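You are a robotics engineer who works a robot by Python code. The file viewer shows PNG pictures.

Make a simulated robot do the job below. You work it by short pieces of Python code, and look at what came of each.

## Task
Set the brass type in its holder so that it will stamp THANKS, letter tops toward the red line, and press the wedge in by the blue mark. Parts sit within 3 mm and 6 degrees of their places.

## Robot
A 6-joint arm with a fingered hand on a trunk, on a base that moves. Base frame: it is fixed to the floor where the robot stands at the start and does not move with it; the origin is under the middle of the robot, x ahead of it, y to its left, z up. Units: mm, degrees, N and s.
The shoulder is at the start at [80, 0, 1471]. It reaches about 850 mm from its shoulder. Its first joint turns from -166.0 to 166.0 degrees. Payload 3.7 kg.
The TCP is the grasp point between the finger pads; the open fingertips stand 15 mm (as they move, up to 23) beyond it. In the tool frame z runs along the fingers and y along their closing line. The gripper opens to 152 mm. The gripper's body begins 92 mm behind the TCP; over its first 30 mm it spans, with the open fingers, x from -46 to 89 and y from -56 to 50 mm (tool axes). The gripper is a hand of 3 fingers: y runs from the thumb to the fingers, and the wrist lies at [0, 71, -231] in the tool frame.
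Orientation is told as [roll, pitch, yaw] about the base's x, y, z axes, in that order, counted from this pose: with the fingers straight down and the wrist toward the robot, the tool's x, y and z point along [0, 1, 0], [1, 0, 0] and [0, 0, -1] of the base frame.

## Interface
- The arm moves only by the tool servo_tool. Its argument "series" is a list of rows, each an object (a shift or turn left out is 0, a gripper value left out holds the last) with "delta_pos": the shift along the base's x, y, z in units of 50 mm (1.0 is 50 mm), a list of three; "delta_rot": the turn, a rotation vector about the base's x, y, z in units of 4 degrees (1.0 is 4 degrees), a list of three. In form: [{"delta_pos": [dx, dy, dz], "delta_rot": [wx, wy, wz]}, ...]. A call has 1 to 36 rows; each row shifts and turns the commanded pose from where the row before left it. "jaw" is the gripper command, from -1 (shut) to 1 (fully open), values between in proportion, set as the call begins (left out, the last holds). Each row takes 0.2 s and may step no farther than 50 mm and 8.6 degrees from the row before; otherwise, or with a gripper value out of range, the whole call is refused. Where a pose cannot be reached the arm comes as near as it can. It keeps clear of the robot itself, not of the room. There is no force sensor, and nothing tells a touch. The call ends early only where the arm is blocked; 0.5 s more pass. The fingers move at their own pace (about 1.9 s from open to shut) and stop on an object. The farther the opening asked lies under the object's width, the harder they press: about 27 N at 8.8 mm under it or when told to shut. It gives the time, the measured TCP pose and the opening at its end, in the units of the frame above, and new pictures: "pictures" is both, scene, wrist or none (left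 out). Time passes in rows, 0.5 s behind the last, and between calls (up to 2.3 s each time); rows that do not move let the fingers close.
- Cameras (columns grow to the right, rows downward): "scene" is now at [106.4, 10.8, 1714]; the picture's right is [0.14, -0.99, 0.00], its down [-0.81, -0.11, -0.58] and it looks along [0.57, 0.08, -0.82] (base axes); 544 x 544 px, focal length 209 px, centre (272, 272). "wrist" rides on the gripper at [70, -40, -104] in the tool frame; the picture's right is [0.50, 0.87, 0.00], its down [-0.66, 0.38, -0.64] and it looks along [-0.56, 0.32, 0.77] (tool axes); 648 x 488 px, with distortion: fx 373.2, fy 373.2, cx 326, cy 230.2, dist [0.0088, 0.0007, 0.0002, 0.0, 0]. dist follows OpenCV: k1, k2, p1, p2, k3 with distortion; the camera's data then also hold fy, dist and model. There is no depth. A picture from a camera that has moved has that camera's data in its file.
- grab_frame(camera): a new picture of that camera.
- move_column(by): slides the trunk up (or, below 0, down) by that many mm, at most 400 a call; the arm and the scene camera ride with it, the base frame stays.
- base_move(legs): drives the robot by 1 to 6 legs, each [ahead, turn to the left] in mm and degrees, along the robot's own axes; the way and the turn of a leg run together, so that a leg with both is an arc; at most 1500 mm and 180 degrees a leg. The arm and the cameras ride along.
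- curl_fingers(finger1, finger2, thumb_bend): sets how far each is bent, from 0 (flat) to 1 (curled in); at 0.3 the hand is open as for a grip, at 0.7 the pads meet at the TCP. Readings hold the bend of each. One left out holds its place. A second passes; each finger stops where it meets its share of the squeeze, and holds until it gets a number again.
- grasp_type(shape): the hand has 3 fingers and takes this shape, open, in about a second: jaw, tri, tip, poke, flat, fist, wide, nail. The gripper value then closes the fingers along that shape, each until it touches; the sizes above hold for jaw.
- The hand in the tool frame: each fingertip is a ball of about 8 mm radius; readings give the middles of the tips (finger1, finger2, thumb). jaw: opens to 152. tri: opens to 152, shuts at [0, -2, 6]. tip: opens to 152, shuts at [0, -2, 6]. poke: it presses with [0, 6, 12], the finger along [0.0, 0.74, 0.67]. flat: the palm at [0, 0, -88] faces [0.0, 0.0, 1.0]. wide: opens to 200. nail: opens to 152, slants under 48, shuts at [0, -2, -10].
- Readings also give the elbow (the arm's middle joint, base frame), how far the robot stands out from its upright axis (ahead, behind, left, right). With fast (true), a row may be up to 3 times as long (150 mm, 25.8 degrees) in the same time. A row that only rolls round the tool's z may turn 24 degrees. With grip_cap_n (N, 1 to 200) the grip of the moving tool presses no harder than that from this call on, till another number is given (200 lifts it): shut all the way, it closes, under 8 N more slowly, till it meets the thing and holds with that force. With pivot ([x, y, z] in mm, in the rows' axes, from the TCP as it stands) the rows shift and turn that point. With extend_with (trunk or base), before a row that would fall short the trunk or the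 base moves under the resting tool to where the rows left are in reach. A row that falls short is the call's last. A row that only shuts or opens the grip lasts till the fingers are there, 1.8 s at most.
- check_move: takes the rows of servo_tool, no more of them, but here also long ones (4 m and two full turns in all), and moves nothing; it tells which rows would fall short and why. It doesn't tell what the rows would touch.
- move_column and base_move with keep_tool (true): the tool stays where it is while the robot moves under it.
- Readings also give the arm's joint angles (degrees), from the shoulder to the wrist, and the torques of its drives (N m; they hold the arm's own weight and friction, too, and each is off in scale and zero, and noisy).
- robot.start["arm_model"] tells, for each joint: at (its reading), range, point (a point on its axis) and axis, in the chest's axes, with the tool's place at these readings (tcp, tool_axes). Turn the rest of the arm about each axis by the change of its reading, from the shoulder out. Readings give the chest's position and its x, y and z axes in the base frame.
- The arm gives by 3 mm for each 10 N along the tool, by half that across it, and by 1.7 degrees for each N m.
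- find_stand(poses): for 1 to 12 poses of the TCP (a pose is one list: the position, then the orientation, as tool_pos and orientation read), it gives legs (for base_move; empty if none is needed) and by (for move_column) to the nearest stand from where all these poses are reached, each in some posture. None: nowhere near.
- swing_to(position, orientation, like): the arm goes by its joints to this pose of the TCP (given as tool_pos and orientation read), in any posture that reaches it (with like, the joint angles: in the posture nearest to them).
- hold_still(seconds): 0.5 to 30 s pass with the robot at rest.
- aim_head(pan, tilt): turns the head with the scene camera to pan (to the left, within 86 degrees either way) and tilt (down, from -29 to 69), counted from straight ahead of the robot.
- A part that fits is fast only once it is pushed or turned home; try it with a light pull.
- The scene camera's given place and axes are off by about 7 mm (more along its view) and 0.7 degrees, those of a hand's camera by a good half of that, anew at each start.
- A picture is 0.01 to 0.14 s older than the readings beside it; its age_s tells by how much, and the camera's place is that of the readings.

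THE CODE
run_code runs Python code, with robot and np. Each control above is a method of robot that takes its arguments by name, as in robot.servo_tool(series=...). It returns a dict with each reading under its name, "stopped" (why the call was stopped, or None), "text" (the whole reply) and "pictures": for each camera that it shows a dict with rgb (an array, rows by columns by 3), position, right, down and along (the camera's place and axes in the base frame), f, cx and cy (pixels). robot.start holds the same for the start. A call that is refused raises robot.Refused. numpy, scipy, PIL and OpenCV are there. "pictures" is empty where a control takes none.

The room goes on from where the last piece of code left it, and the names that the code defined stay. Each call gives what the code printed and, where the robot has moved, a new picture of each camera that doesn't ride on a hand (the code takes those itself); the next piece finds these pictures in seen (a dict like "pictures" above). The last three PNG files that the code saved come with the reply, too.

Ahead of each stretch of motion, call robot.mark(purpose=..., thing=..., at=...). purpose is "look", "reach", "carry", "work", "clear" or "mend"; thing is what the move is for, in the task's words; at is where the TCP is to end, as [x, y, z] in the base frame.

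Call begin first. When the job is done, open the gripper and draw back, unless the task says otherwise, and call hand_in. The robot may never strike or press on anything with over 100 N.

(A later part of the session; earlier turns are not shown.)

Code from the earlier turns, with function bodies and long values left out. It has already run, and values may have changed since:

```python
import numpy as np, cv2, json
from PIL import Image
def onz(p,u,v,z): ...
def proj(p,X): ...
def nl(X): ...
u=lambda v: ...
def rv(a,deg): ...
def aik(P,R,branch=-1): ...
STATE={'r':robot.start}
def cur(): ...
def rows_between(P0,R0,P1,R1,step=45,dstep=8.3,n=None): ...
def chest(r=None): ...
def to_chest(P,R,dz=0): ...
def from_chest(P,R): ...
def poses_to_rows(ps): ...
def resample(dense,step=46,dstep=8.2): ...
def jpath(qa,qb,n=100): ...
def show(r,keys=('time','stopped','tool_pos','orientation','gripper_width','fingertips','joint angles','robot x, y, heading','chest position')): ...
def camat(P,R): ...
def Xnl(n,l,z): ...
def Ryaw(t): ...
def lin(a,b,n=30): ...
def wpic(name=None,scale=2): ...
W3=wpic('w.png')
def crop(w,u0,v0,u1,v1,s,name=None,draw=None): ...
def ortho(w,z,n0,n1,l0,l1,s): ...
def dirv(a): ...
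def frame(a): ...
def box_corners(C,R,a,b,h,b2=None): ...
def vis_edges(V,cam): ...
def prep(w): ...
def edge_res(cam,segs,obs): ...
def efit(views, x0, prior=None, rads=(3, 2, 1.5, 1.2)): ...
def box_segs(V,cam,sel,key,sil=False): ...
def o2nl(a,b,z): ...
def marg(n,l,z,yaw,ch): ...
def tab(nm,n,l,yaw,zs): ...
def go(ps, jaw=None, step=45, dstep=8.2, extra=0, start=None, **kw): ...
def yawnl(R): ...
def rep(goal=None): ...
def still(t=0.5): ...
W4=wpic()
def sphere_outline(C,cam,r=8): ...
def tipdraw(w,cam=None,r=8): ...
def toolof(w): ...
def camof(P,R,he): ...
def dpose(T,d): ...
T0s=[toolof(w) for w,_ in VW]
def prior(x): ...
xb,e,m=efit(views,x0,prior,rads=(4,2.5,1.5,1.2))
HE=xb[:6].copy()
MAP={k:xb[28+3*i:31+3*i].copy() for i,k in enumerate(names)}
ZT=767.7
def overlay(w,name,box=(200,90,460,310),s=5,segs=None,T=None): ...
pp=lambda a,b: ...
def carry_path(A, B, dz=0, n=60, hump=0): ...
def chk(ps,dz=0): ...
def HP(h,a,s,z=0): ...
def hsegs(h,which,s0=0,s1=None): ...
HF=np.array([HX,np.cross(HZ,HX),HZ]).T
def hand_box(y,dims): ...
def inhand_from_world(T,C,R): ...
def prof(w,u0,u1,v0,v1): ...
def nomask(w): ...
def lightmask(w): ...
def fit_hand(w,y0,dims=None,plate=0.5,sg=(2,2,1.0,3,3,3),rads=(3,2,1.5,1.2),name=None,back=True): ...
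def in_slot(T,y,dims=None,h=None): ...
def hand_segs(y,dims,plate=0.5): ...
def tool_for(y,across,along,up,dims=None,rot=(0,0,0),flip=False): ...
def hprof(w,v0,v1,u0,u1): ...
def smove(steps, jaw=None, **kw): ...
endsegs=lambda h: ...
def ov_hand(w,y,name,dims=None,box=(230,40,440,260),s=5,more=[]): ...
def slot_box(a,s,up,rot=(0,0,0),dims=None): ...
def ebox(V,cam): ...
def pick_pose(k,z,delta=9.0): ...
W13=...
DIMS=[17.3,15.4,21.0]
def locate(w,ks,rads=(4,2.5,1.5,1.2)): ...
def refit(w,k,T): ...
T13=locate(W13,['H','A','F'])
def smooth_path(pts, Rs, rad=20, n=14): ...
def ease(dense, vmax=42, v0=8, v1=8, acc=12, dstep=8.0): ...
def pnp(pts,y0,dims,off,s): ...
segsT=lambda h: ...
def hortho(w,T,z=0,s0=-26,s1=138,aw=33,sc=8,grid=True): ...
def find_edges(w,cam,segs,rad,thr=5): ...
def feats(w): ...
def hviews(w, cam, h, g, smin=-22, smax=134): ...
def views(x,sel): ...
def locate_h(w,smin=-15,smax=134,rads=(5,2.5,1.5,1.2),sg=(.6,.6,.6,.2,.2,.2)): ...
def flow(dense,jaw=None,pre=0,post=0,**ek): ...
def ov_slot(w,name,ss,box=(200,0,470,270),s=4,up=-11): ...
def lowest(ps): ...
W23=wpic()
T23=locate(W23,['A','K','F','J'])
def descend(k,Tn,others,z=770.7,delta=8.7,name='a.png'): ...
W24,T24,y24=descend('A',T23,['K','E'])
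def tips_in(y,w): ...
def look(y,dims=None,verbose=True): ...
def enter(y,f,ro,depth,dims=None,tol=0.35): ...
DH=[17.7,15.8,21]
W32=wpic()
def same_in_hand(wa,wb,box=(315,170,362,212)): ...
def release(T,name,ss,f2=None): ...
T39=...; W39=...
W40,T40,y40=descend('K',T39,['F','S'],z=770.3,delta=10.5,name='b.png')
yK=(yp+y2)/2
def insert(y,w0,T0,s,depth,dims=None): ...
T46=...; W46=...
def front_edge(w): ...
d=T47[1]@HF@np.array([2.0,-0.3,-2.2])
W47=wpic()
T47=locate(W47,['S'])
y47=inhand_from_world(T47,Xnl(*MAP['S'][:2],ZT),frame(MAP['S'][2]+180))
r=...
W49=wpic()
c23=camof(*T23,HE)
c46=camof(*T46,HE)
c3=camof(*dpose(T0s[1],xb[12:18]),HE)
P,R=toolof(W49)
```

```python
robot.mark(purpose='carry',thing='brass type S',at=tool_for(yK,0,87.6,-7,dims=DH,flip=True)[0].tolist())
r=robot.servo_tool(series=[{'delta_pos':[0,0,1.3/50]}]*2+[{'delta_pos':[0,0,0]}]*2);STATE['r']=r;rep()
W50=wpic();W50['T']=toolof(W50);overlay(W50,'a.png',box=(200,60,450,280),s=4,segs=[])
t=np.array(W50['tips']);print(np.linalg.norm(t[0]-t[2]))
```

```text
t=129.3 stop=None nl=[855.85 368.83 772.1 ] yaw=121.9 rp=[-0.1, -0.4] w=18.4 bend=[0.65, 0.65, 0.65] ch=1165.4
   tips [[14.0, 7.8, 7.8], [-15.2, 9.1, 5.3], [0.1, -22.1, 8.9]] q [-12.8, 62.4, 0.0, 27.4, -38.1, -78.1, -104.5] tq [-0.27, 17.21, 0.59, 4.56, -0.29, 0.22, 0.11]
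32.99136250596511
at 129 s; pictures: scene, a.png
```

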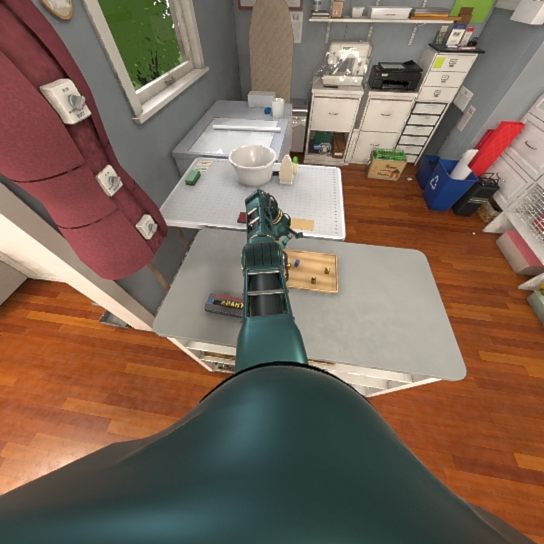

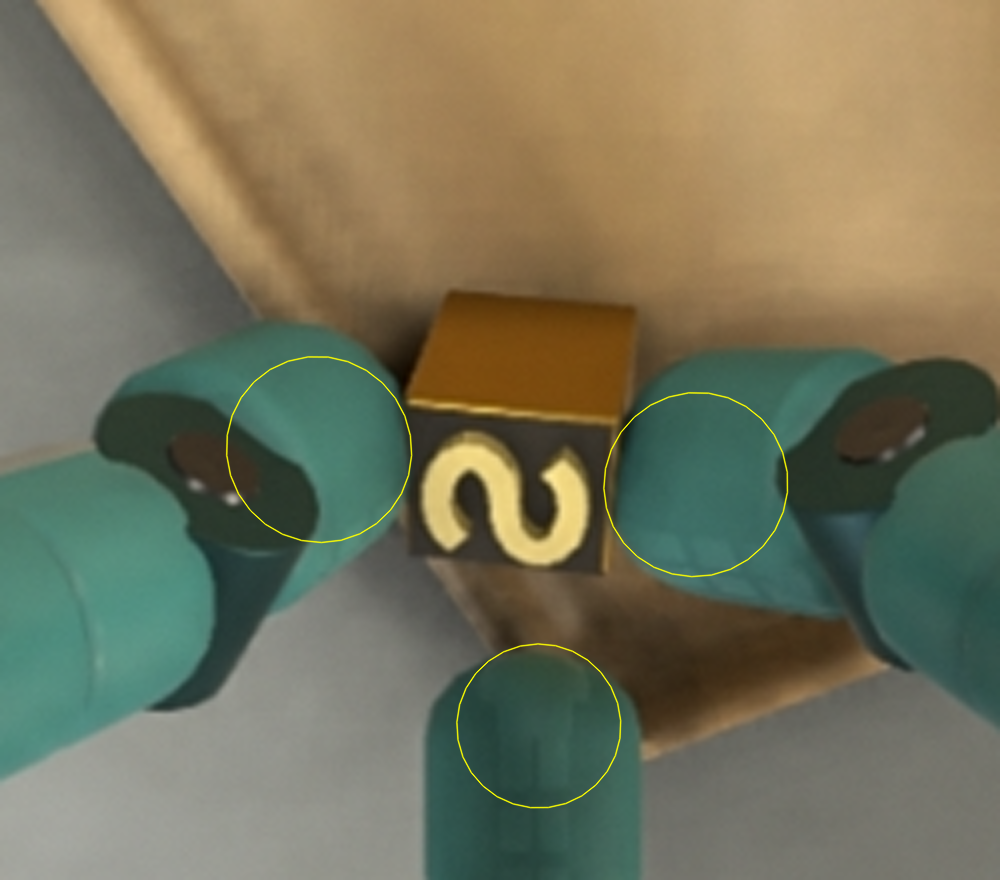

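```python
r=robot.curl_fingers(finger1=0.71);STATE['r']=r;rep()
W51=wpic();W51['T']=toolof(W51);overlay(W51,'a.png',box=(200,60,450,280),s=4,segs=[])
t=np.array(W51['tips']);print(np.linalg.norm(t[0]-t[2]))
```

```text
t=130.7 stop=None nl=[855.63 368.86 772.4 ] yaw=121.9 rp=[-0.1, -0.4] w=17.5 bend=[0.65, 0.65, 0.66] ch=1165.4
   tips [[12.6, 7.3, 8.4], [-15.2, 9.1, 5.3], [0.4, -21.0, 9.5]] q [-12.8, 62.4, 0.0, 27.4, -38.1, -78.1, -104.5] tq [-0.17, 17.18, 0.61, 4.39, -0.21, 0.3, 0.11]
30.837315058221265
at 131 s; pictures: scene, a.png
```

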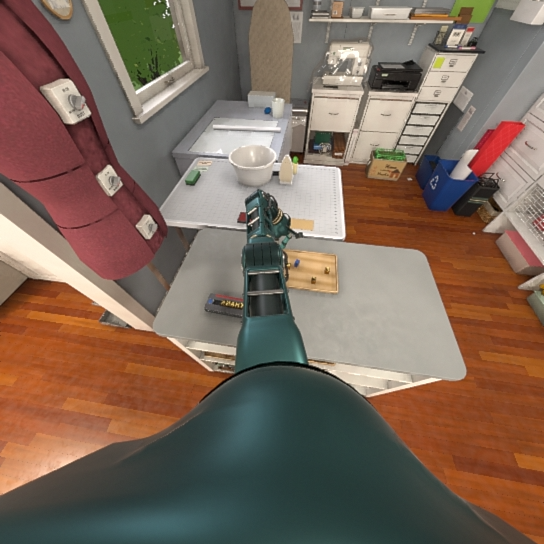

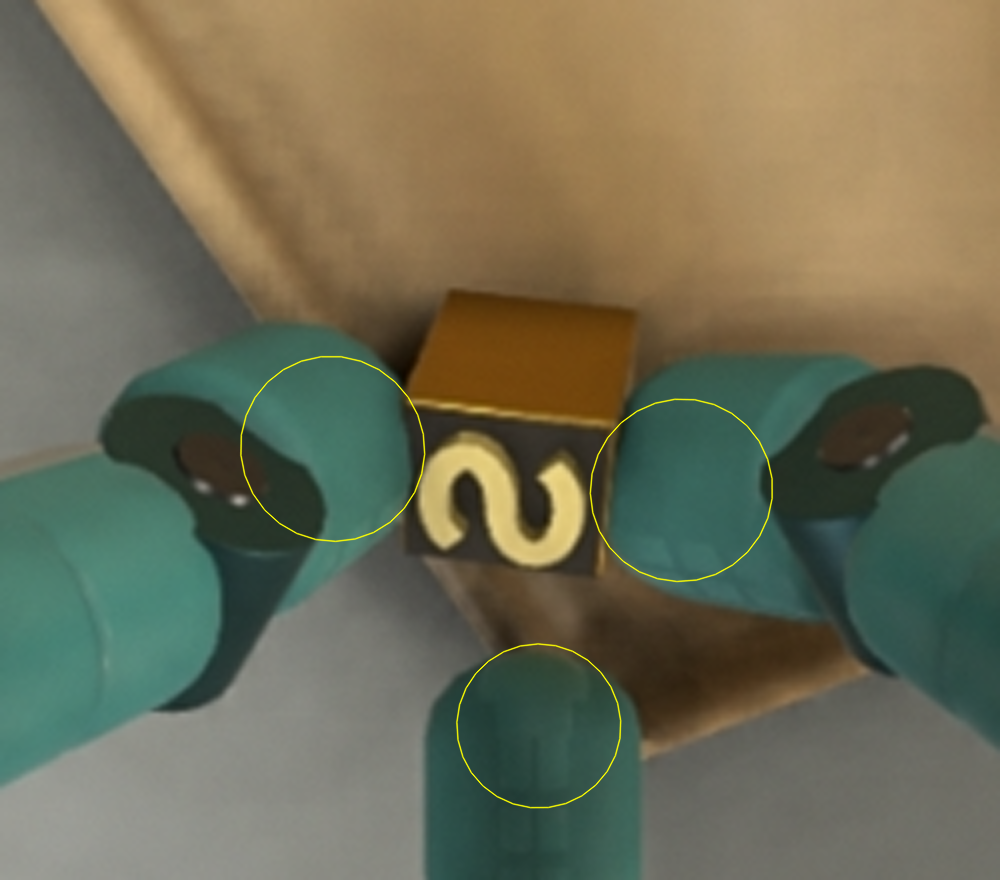

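```python
r=robot.servo_tool(series=[{'delta_pos':[0,0,v/50]} for v in (1.5,2,3,4)]);STATE['r']=r;rep()
W52=wpic();W52['T']=toolof(W52);overlay(W52,'a.png',box=(200,60,450,280),s=4,segs=[])
t=np.array(W52['tips']);print(np.linalg.norm(t[0]-t[2]))
```

```text
t=131.8 stop=None nl=[854.36 368.85 781.7 ] yaw=121.9 rp=[-0.1, -0.5] w=17.4 bend=[0.66, 0.65, 0.66] ch=1165.4
   tips [[13.4, 6.9, 7.6], [-15.2, 9.1, 5.3], [0.6, -22.1, 8.7]] q [-12.8, 61.5, 0.0, 31.5, -37.6, -80.5, -106.5] tq [0.15, 18.4, 0.62, 4.84, -0.56, 0.08, 0.02]
31.718291252840213
at 132 s; pictures: scene, a.png
```

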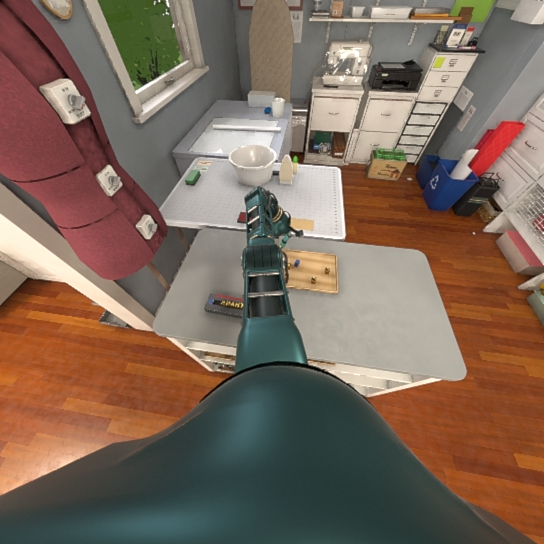

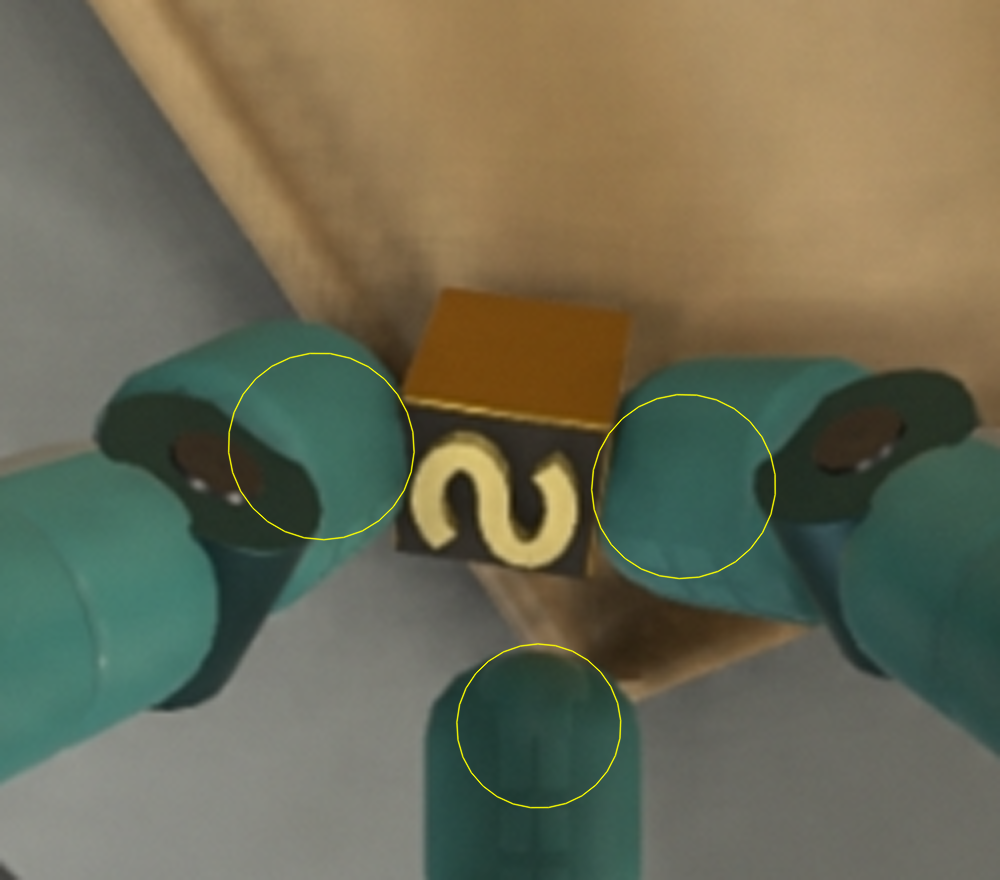

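```python
yS=pnp({5:(443,287),4:(632,311),1:(403,399),0:(613,427),3:(590,578),2:(395,549)},np.array([-2,9,-4,0,-7,-5.]),DH,(200,60),4)
Gh=tool_for(yS,0,92,18,dims=DH,flip=True);print(nl(Gh[0]),yawnl(Gh[1]),[round(aik(*to_chest(*Gh,d))[1]) for d in (60,85,110)])
r=robot.move_column(by=85);STATE['r']=r;rep()
A=toolof(wpic())
ps=smooth_path([A[0],Gh[0]+[0,0,12],Gh[0]],[A[1],Gh[1],Gh[1]],rad=16)
if chk(ps)>2:
    flow(ps,v0=8,v1=4,acc=7,post=1)
    W53=wpic();T53=locate_h(W53);crop(W53,270,110,390,240,7,'a.png')
    y2=fit_hand(W53,yS,dims=DH,sg=(2,1,.7,2,3,3),name='b.png')
```

```text
pnp [-3.34  8.64 -6.1   1.17 -7.47 -4.91] [ 0.24 -0.33 -0.41  0.1  -0.07 -0.34 -0.11  0.1   0.    0.17  0.37  0.32]
[577.53 539.71 814.14] 151.5602997260887 [11, 14, 18]
t=133.5 stop=None nl=[853.9  367.42 865.5 ] yaw=121.9 rp=[-0.1, -0.5] w=17.4 bend=[0.66, 0.65, 0.66] ch=1249.2
   tips [[13.4, 6.9, 7.6], [-15.2, 9.1, 5.3], [0.6, -22.1, 8.7]] q [-12.7, 61.7, 0.0, 31.4, -37.6, -80.5, -106.5] tq [0.07, 18.86, 0.58, 5.43, -0.54, 0.01, -0.04]
margin 12.7 max tilt 7.6 min z 814.1
t=136.6 stop=None nl=[577.52 539.51 815.3 ] yaw=151.6 rp=[-4.5, 6.0] w=17.0 bend=[0.66, 0.65, 0.66] ch=1249.2 err=[-0.02 -0.2   1.16] [0.05 0.06 0.04]
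   tips [[13.4, 6.9, 7.6], [-15.2, 9.1, 5.3], [0.6, -22.1, 8.7]] q [-49.3, 14.6, 0.0, 107.5, -44.9, -101.1, -118.0] tq [-0.22, 9.19, 0.57, 4.54, -0.54, 0.44, 0.06]
locate [578.64 539.99 815.85] 151.66 corr [-0.19  0.07  0.46 -0.    0.01  0.01] rms 0.12 132
in hand top [-3.83  8.82 -5.79] rot [ 0.77 -8.53 -5.28] foot [ -0.71   8.95 -26.56] rms 0.38 87
at 137 s; pictures: scene, a.png, b.png
```

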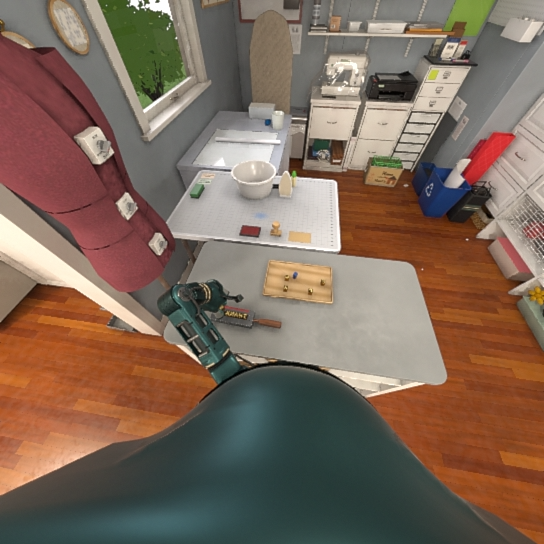

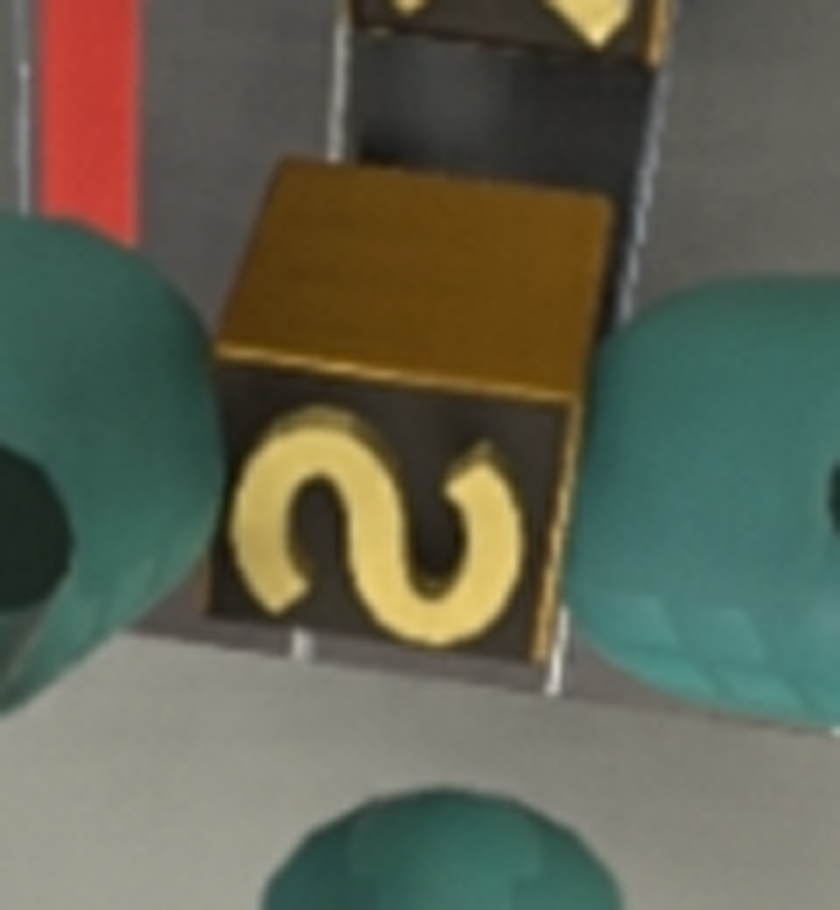

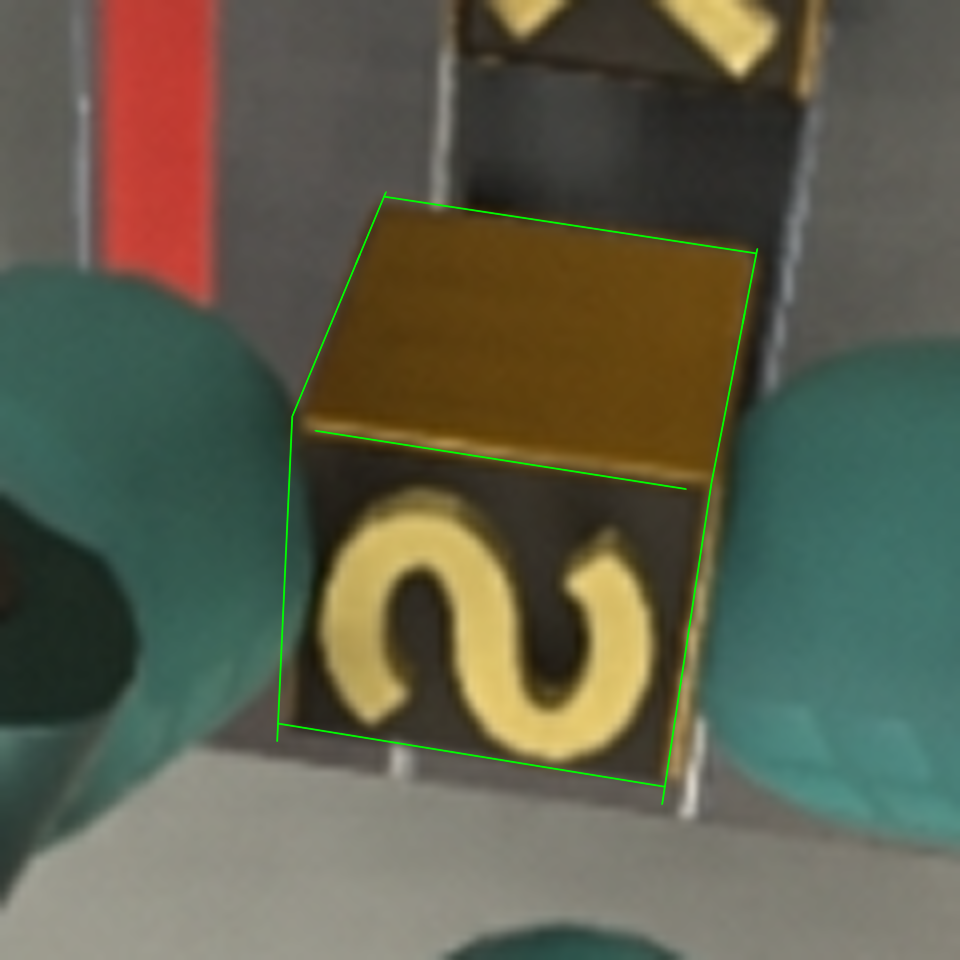

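```python
yp=pnp({5:(279,153),4:(614,198),1:(213,348),0:(586,397),3:(549,667),2:(201,612)},y2,DH,(270,110),7)
yS=(yp*2+yS)/3;tips_in(yS,W53);print(in_slot(T53,yS,DH))
W54,T54,f,ro=insert(yS,W53,T53,92,7.8)
ov_hand(W54,yS,'a.png',dims=DH,box=(240,20,440,250),s=4)
```

```text
pnp [-3.29  9.35 -4.83  0.46 -6.77 -5.03] [ 0.49 -0.14 -0.32 -0.27  0.19 -0.31  0.01 -0.04 -0.54 -0.09  0.17  0.87]
tips in the type frame [array([15.6 ,  0.38, -4.28]), array([  5.89, -26.42,  -0.3 ]), array([-15.99,   1.05,  -1.54])]
(array([ 1.14, 92.05, 20.52]), array([ 0.55, -0.4 ,  0.05]))
margin 14.1 max tilt 7.5 min z 798.9
t=137.9 stop=None nl=[576.96 541.75 798.8 ] yaw=151.7 rp=[-3.8, 5.9] w=17.0 bend=[0.66, 0.65, 0.66] ch=1249.2 err=[-0.74  1.52 -0.08] [-0.06  0.04  0.01]
   tips [[13.4, 6.9, 7.6], [-15.2, 9.1, 5.3], [0.6, -22.1, 8.7]] q [-49.5, 14.1, 0.0, 104.2, -44.6, -99.1, -115.7] tq [-0.11, 9.24, 0.67, 4.94, -0.59, 0.4, 0.05]
locate [578.02 541.35 798.18] 151.68 corr [-0.09  0.04  0.13 -0.01 -0.03 -0.04] rms 0.11 118
   foot [ 0.27 93.1   2.91] rot [-0.05  0.   -0.  ]
   shift in hand px [0. 0.] 0.95
t=139.0 stop=None nl=[576.8  541.59 793.1 ] yaw=151.7 rp=[-3.8, 5.9] w=17.0 bend=[0.66, 0.65, 0.66] ch=1249.2
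   tips [[13.4, 6.9, 7.6], [-15.2, 9.1, 5.3], [0.6, -22.1, 8.7]] q [-49.5, 13.7, 0.0, 103.6, -44.5, -98.3, -114.9] tq [-0.21, 10.0, 0.58, 4.74, -0.71, 0.22, 0.06]
locate [577.57 540.81 792.81] 151.7 corr [ 0.41 -0.15 -0.7   0.06  0.    0.04] rms 0.13 117
   foot [-0.17 92.59 -2.48] rot [0.03 0.04 0.02]
   shift in hand px [0. 0.] 0.95
t=139.7 stop=None nl=[576.86 541.72 787.6 ] yaw=151.7 rp=[-3.7, 5.9] w=17.0 bend=[0.66, 0.65, 0.66] ch=1249.2
   tips [[13.4, 6.9, 7.6], [-15.2, 9.1, 5.3], [0.6, -22.1, 8.7]] q [-49.5, 13.4, 0.0, 102.6, -44.4, -97.5, -114.1] tq [0.05, 9.04, 0.6, 4.84, -0.6, 0.38, 0.07]
locate [577.56 540.88 787.06] 151.69 corr [ 0.22 -0.08 -0.27  0.12  0.02  0.02] rms 0.14 116
   foot [-0.2  92.62 -8.22] rot [-0.01  0.07  0.01]
   shift in hand px [0. 0.] 0.89
at 140 s; pictures: scene, a.png
```

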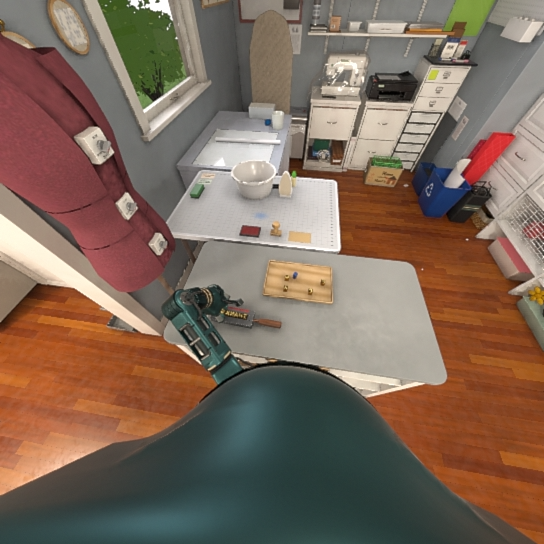

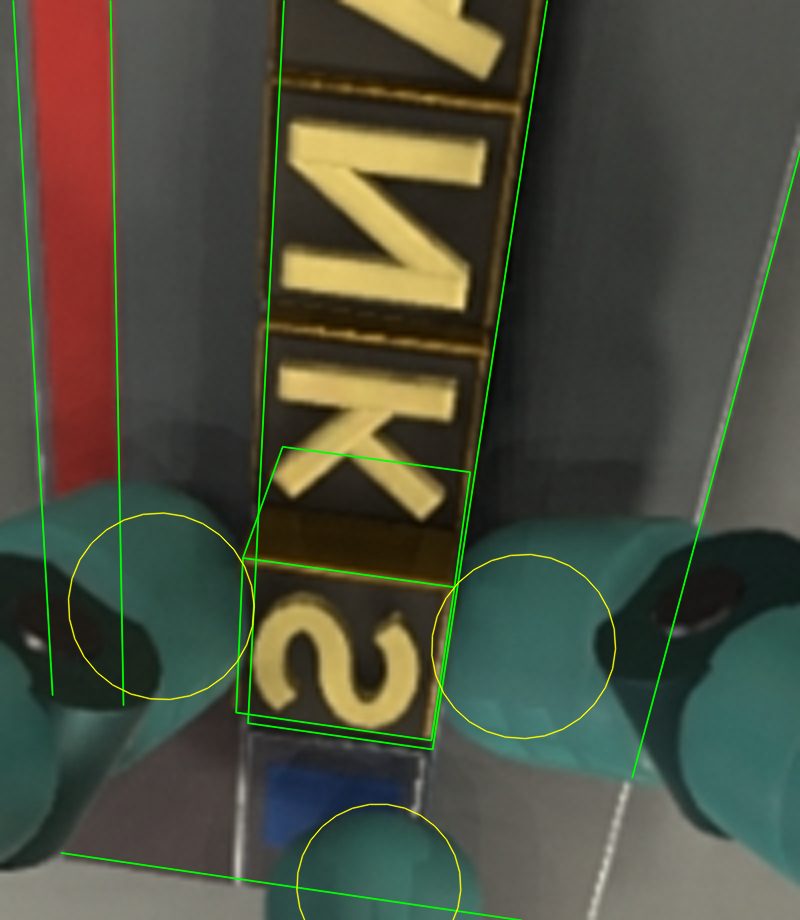

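```python
smove([(0.1,-2.2,0.2),(0,-1.8,0),(0,-1.2,0),(0,0,0)])
W55,T55,f,ro=look(yS);same_in_hand(W53,W55,box=(305,165,350,207));crop(W55,260,60,400,230,6,'b.png')
if f[1]<89.3: W56,T56=release(T55,'brass type S',[8+16*i for i in range(6)],f2=0.63)
```

```text
t=140.7 stop=None nl=[575.7  537.73 787.7 ] yaw=151.6 rp=[-3.9, 5.9] w=16.8 bend=[0.66, 0.65, 0.66] ch=1249.2
   tips [[13.4, 6.9, 7.6], [-15.2, 9.1, 5.3], [0.6, -22.1, 8.7]] q [-49.1, 12.7, 0.0, 103.7, -44.2, -97.4, -114.5] tq [0.14, 8.17, 0.58, 4.88, -0.88, -0.1, -0.14]
locate [576.98 537.01 787.48] 151.69 corr [ 0.63 -0.21 -0.16  0.09  0.01  0.06] rms 0.13 114
   foot [-0.53 88.8  -7.81] rot [ 0.12 -0.01  0.02]
   shift in hand px [0.   1.75] 0.91
t=141.8 stop=None nl=[576.16 535.45 787.3 ] yaw=151.6 rp=[-3.7, 5.9] w=28.0 bend=[0.62, 0.63, 0.61] ch=1249.2
   tips [[21.0, 11.9, 6.3], [-19.1, 10.5, 5.8], [-0.3, -26.1, 5.6]] q [-49.0, 12.7, 0.0, 103.7, -44.2, -97.4, -114.6] tq [0.1, 9.46, 0.55, 4.84, -0.57, 0.28, 0.02]
t=142.8 stop=None nl=[577.07 536.19 814.5 ] yaw=151.6 rp=[-3.7, 6.0] w=29.0 bend=[0.61, 0.63, 0.61] ch=1249.1
   tips [[21.8, 12.6, 6.2], [-19.1, 10.5, 5.8], [-0.3, -26.1, 5.6]] q [-49.1, 14.4, 0.0, 107.4, -44.9, -101.3, -118.3] tq [-0.15, 9.78, 0.63, 4.34, -0.58, 0.28, -0.01]
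locate [577.42 536.62 813.85] 151.64 corr [ 0.57 -0.19 -0.72  0.1   0.02  0.02] rms 0.18 139
at 143 s; pictures: scene, b.png, a.png
```

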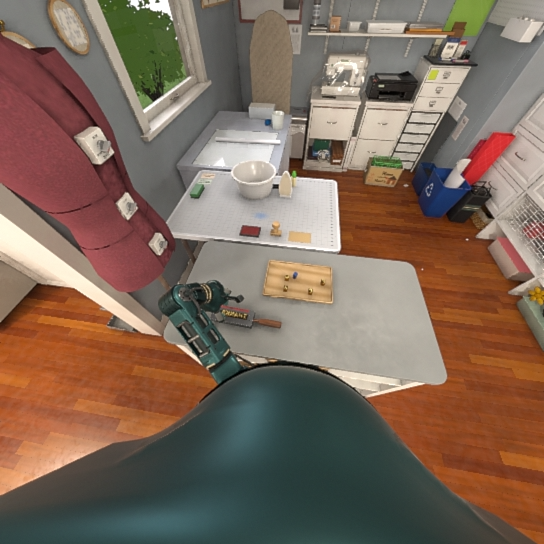

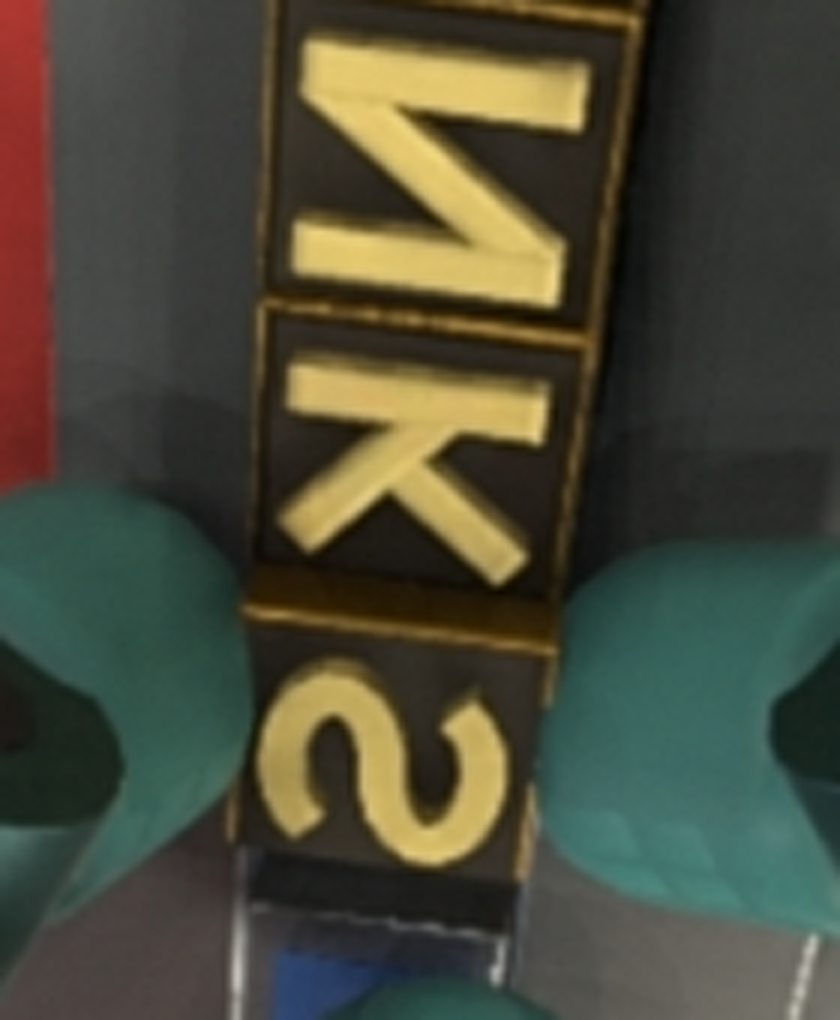

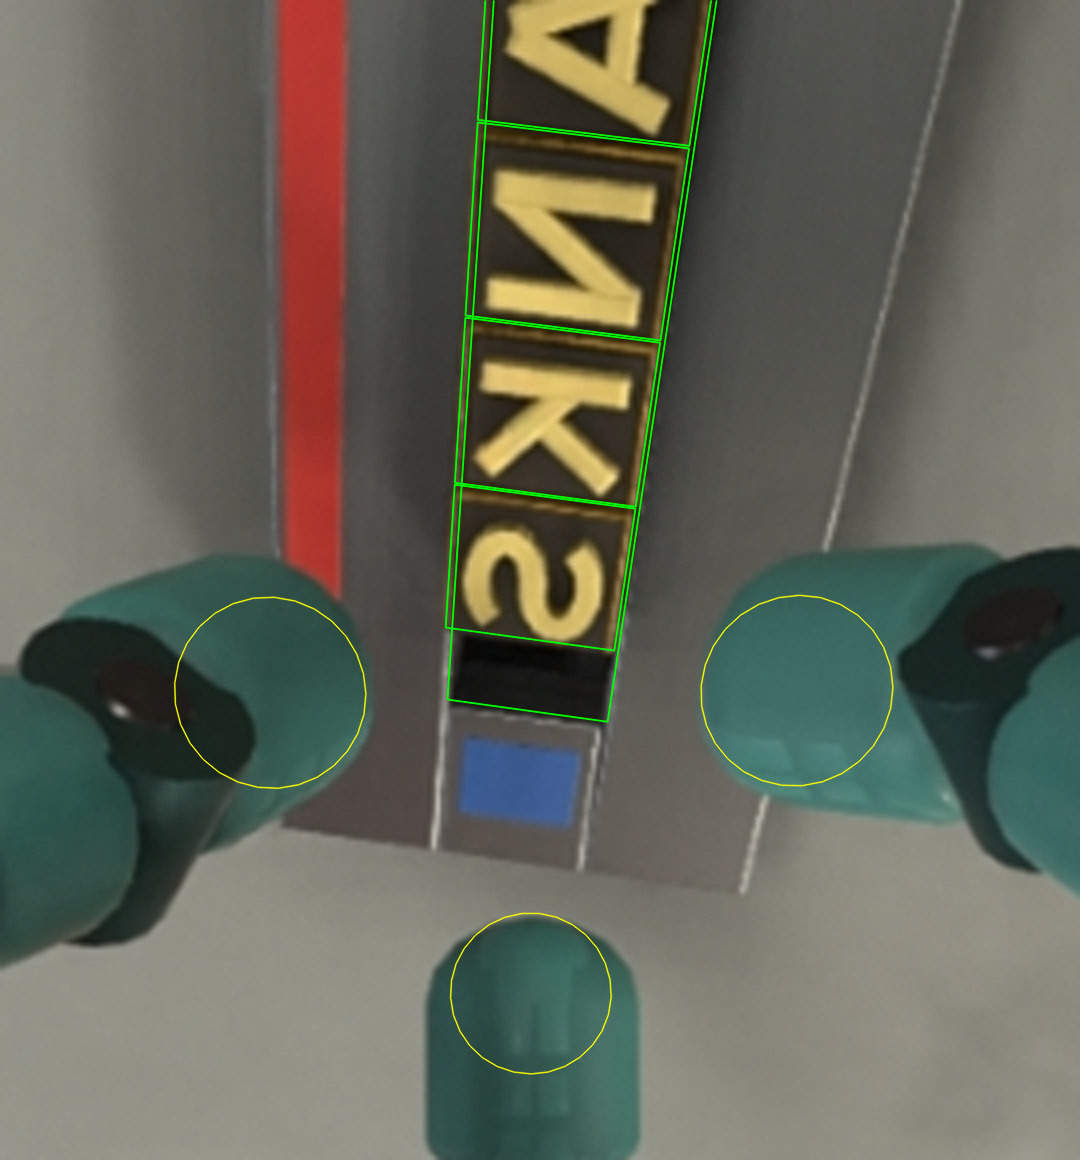

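```python
W3['T']=dpose(T0s[1],xb[12:18]);W4['T']=dpose(T0s[2],xb[18:24])
def wcrop(w,T,segs=None,hw=42,s=6):
    cam=camof(*T,HE);cam['rgb']=(255*(w['rgb']/255.)**0.6).astype(np.uint8);c=proj(cam,Xnl(792.5,280.7,762))[0].astype(int)
    return crop(cam,c[0]-hw,c[1]-hw,c[0]+hw,c[1]+hw,s,None,[(list(q),(0,255,0)) for q in segs] if segs else None)
WV=[(W3,W3['T']),(W4,W4['T']),(W13,T13),(W23,T23),(W39,T39),(W24,T24)]
ims=[wcrop(w,T) for w,T in WV];Image.fromarray(np.vstack([np.hstack(ims[:3]),np.hstack(ims[3:])])).save('a.png')
```

```text
at 143 s; pictures: a.png
```

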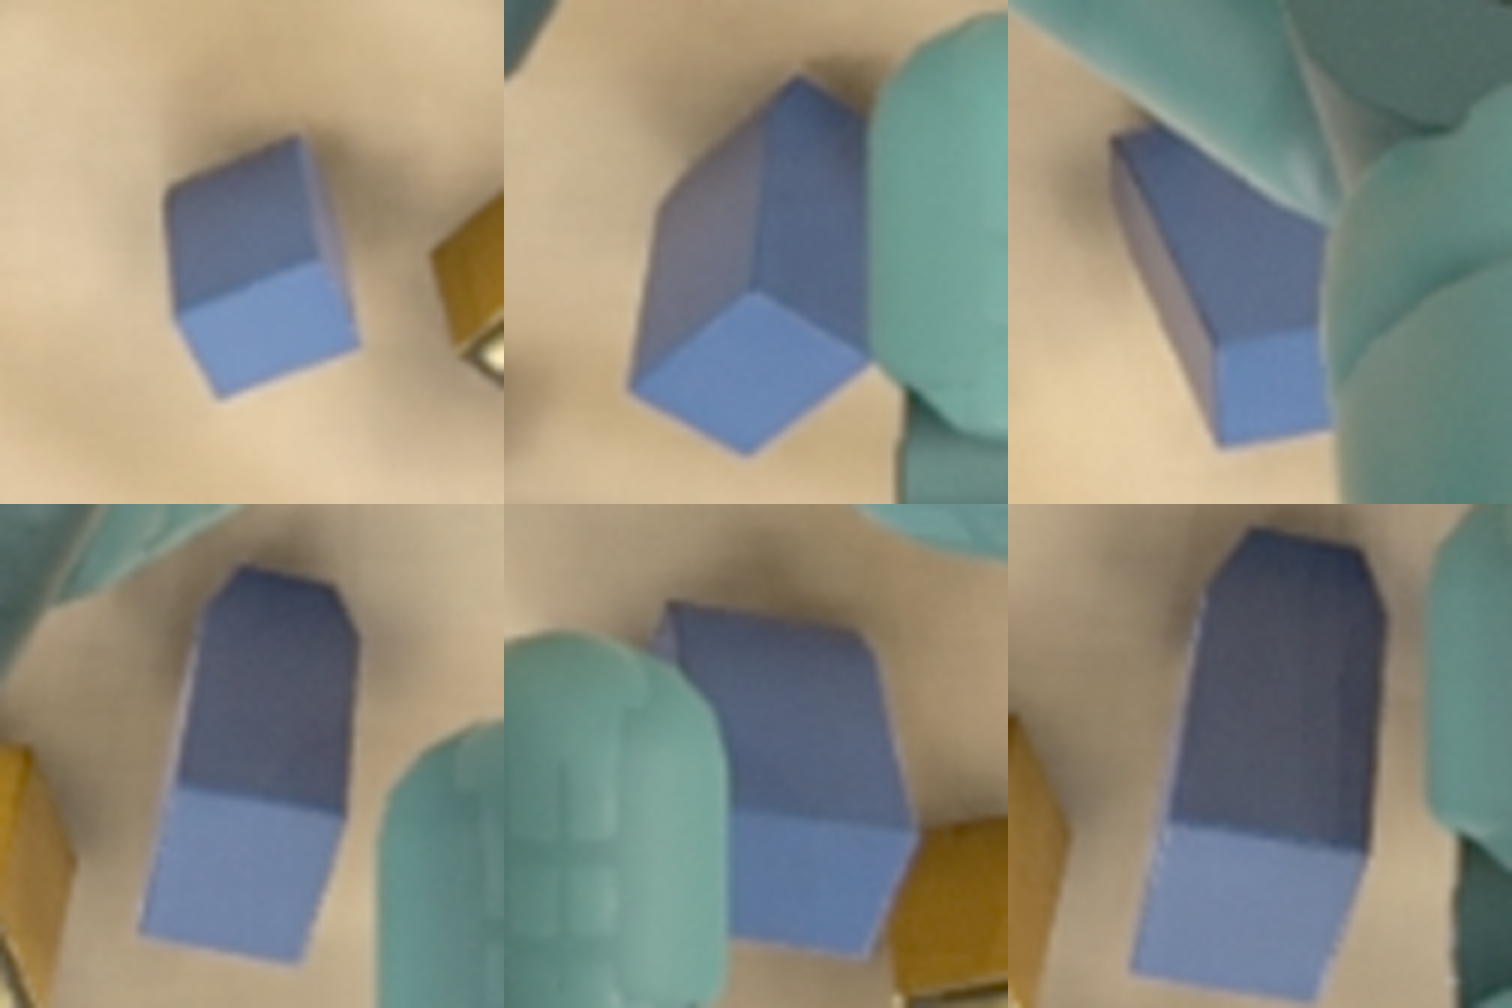

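```python
from scipy.spatial import ConvexHull
def wedge_pts(C,R,a,b,h,c,d):
    prof=[(b/2,0),(-b/2,0),(-b/2,-h+c),(-b/2+d,-h),(b/2-d,-h),(b/2,-h+c)]
    return C+np.array([[s*a/2,y,z] for s in(1,-1) for y,z in prof])@R.T
WF=[tuple(range(6)),tuple(range(11,5,-1))]+[(i,(i+1)%6,6+(i+1)%6,6+i) for i in range(6)]
def wedge_edges(V,cam):
    E={};c=V.mean(0)
    for f in WF:
        fc=V[list(f)].mean(0);nrm=np.cross(V[f[1]]-V[f[0]],V[f[2]]-V[f[1]]);nrm*=np.sign(nrm@(fc-c))
        if u(nrm)@u(cam-fc)>0.02:
            for i in range(len(f)):
                e=tuple(sorted((f[i],f[(i+1)%len(f)])));E[e]=E.get(e,0)+1
    return E
def wsegs(V,cam,sel,key):
    if key not in sel: sel[key]=list(wedge_edges(V,cam['position']))
    return [(V[i],V[j]) for i,j in sel[key]]
def views(x,sel):
    V=wedge_pts(Xnl(x[0],x[1],x[2]),frame(x[3]),*x[4:9]);out=[]
    for i,(w,T) in enumerate(WV):
        cam=camof(*dpose(T,np.r_[x[9+3*i:12+3*i],0,0,0]),HE);out.append((w,cam,wsegs(V,cam,sel,i)))
    return out
xw,e,m=efit(views,np.r_[792.5,280.7,776.3,-23.5,17.6,13.6,29,5,2.5,np.zeros(18)],lambda x:np.repeat(x[9:]/.5*.3,3),rads=(3,2,1.5,1.2));print(xw[:9],xw[9:].reshape(6,3),e,m)
ims=[wcrop(w,dpose(T,np.r_[xw[9+3*i:12+3*i],0,0,0]),views(xw,{})[i][2]) for i,(w,T) in enumerate(WV)];Image.fromarray(np.vstack([np.hstack(ims[:3]),np.hstack(ims[3:])])).save('a.png')
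```

```text
[792.45 280.52 776.48 -24.29  17.33  13.55  29.72   4.05   2.68] [[ 0.15 -0.04 -0.25]
 [-0.4  -0.09  0.32]
 [-0.24  0.09 -0.01]
 [ 0.1  -0.25  0.34]
 [ 0.28  0.61 -0.76]
 [ 0.07 -0.19  0.16]] 0.3639743788749896 472
at 143 s; pictures: a.png
```

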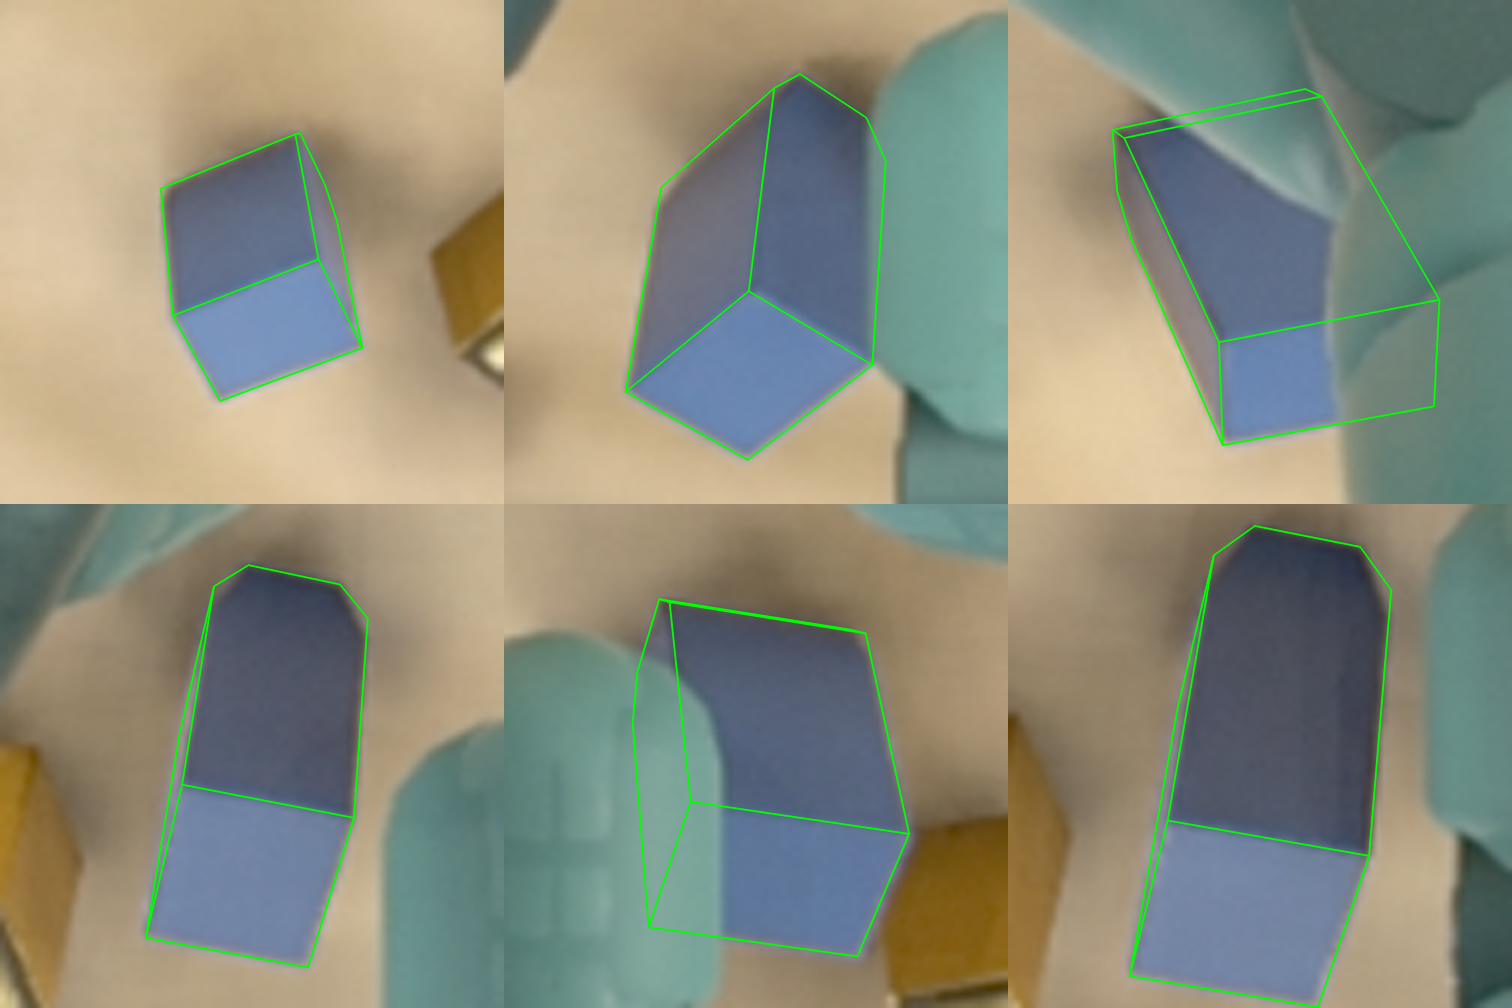

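```python
MAP['W']=np.array([792.45,280.52,-24.3]);ZW=776.5;DW=[17.35,13.55,29.8];CW=[5.8,2.7]
def locate_w(w,ks):
    T=toolof(w);V=wedge_pts(Xnl(*MAP['W'][:2],ZW),frame(MAP['W'][2]),*DW,*CW)
    def views(x,sel):
        cam=camof(*dpose(T,x),HE);segs=wsegs(V,cam,sel,'w')
        for k in ks: segs+=box_segs(box_corners(Xnl(MAP[k][0],MAP[k][1],ZT),frame(MAP[k][2]),*DIMS),cam,sel,k,sil=True)
        return [(w,cam,segs)]
    x,e,m=efit(views,np.zeros(6),lambda x:np.repeat(x/np.array([.7,.7,.7,.25,.25,.25])*0.3,3),rads=(4,2.5,1.5,1.2))
    Tt=dpose(T,x);print('locate',nl(Tt[0]),round(yawnl(Tt[1]),2),'corr',x,'rms',round(e,2),m);w['T']=Tt;w['segs']=views(x,{})[0][2]
    print('wedge in hand frame',inhand_from_world(Tt,Xnl(*MAP['W'][:2],ZW),frame(MAP['W'][2]+180)));return Tt
Gh=pick_pose('W',808,10)
print(aik(*to_chest(*pick_pose('W',778,10))))
ps=smooth_path([T56[0],Gh[0]+[0,0,12],Gh[0]],[T56[1],Gh[1],Gh[1]],rad=20)
if chk(ps)>2:
    robot.mark(purpose='reach',thing='wedge',at=pick_pose('W',778,10)[0].tolist())
    flow(ps,v0=12,v1=6,acc=10,post=1)
    W57=wpic();T57=locate_w(W57,['E','Y']);overlay(W57,'a.png',box=(130,0,520,330),s=3)
```

```text
(array([  -5.52,   38.88,    0.  ,   59.42,  -34.78,  -78.21, -118.56]), np.float64(36.793522151628))
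margin 13.9 max tilt 7.0 min z 808.0
t=145.5 stop=None nl=[798.15 287.3  806.7 ] yaw=125.6 rp=[0.0, 0.1] w=29.0 bend=[0.61, 0.63, 0.61] ch=1249.2 err=[ 1.58 -2.33 -1.3 ] [-0.1  -0.03 -0.1 ]
   tips [[21.8, 12.6, 6.2], [-19.1, 10.5, 5.8], [-0.3, -26.1, 5.6]] q [-5.4, 39.2, 0.0, 65.1, -34.3, -83.1, -122.2] tq [-0.32, 14.66, 0.58, 5.35, -0.58, 0.27, 0.0]
locate [797.21 286.75 806.77] 125.81 corr [-1.39 -0.26 -0.61  0.41  0.3   0.1 ] rms 0.41 164
wedge in hand frame [  1.58   7.62 -30.28  -0.02   0.4   -0.11]
at 145 s; pictures: scene, a.png
```

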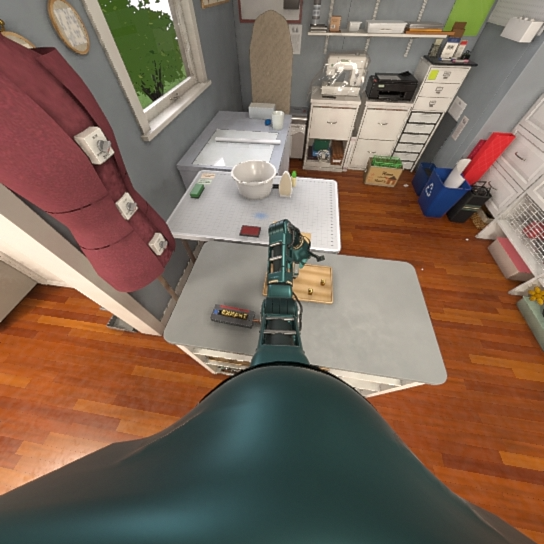

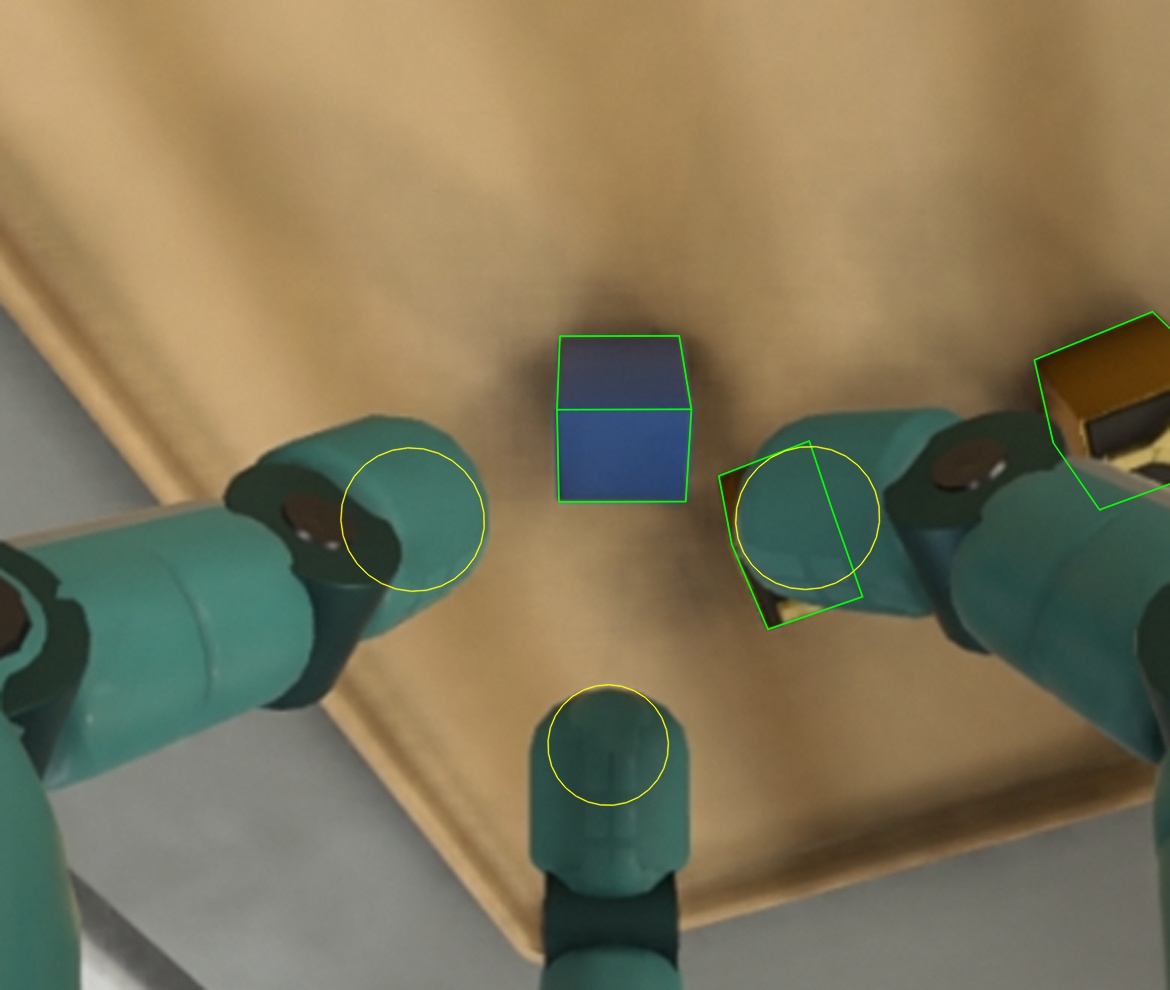

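```python
G=pick_pose('W',777.7,9.7);mid=(G[0]+[0,0,20],G[1])
flow(lin(T57,mid)+lin(mid,G)[1:],vmax=11,v0=6,v1=2,acc=3,post=1)
W58=wpic();T58=locate_w(W58,['E','Y']);overlay(W58,'b.png',box=(220,80,450,280),s=4)
y58=inhand_from_world(T58,Xnl(*MAP['W'][:2],ZW),frame(MAP['W'][2]+180))
if abs(y58[0])<1.3 and abs(y58[1]-9.7)<1.6 and -3<y58[2]<1.2:
    r=robot.curl_fingers(finger1=0.69,thumb_bend=0.652);STATE['r']=r;rep()
    W59=wpic();W59['T']=T58;overlay(W59,'a.png',box=(220,80,450,280),s=4,segs=W58['segs'])
```

```text
t=146.7 stop=None nl=[794.69 291.82 778.5 ] yaw=125.8 rp=[-0.3, 0.5] w=29.0 bend=[0.61, 0.63, 0.61] ch=1249.2 err=[-1.75  2.46  0.8 ] [-0.39 -0.43  0.1 ]
   tips [[21.8, 12.6, 6.2], [-19.1, 10.5, 5.8], [-0.3, -26.1, 5.6]] q [-5.9, 37.7, 0.0, 61.6, -35.0, -78.8, -118.7] tq [0.05, 14.56, 0.53, 5.39, -0.55, 0.26, 0.02]
locate [794.47 291.14 777.11] 126.33 corr [-0.03 -0.56 -1.25  0.83  0.38  0.58] rms 0.51 208
wedge in hand frame [-2.42 10.54 -0.51  0.46  0.29 -0.63]
at 147 s; pictures: scene, b.png
```

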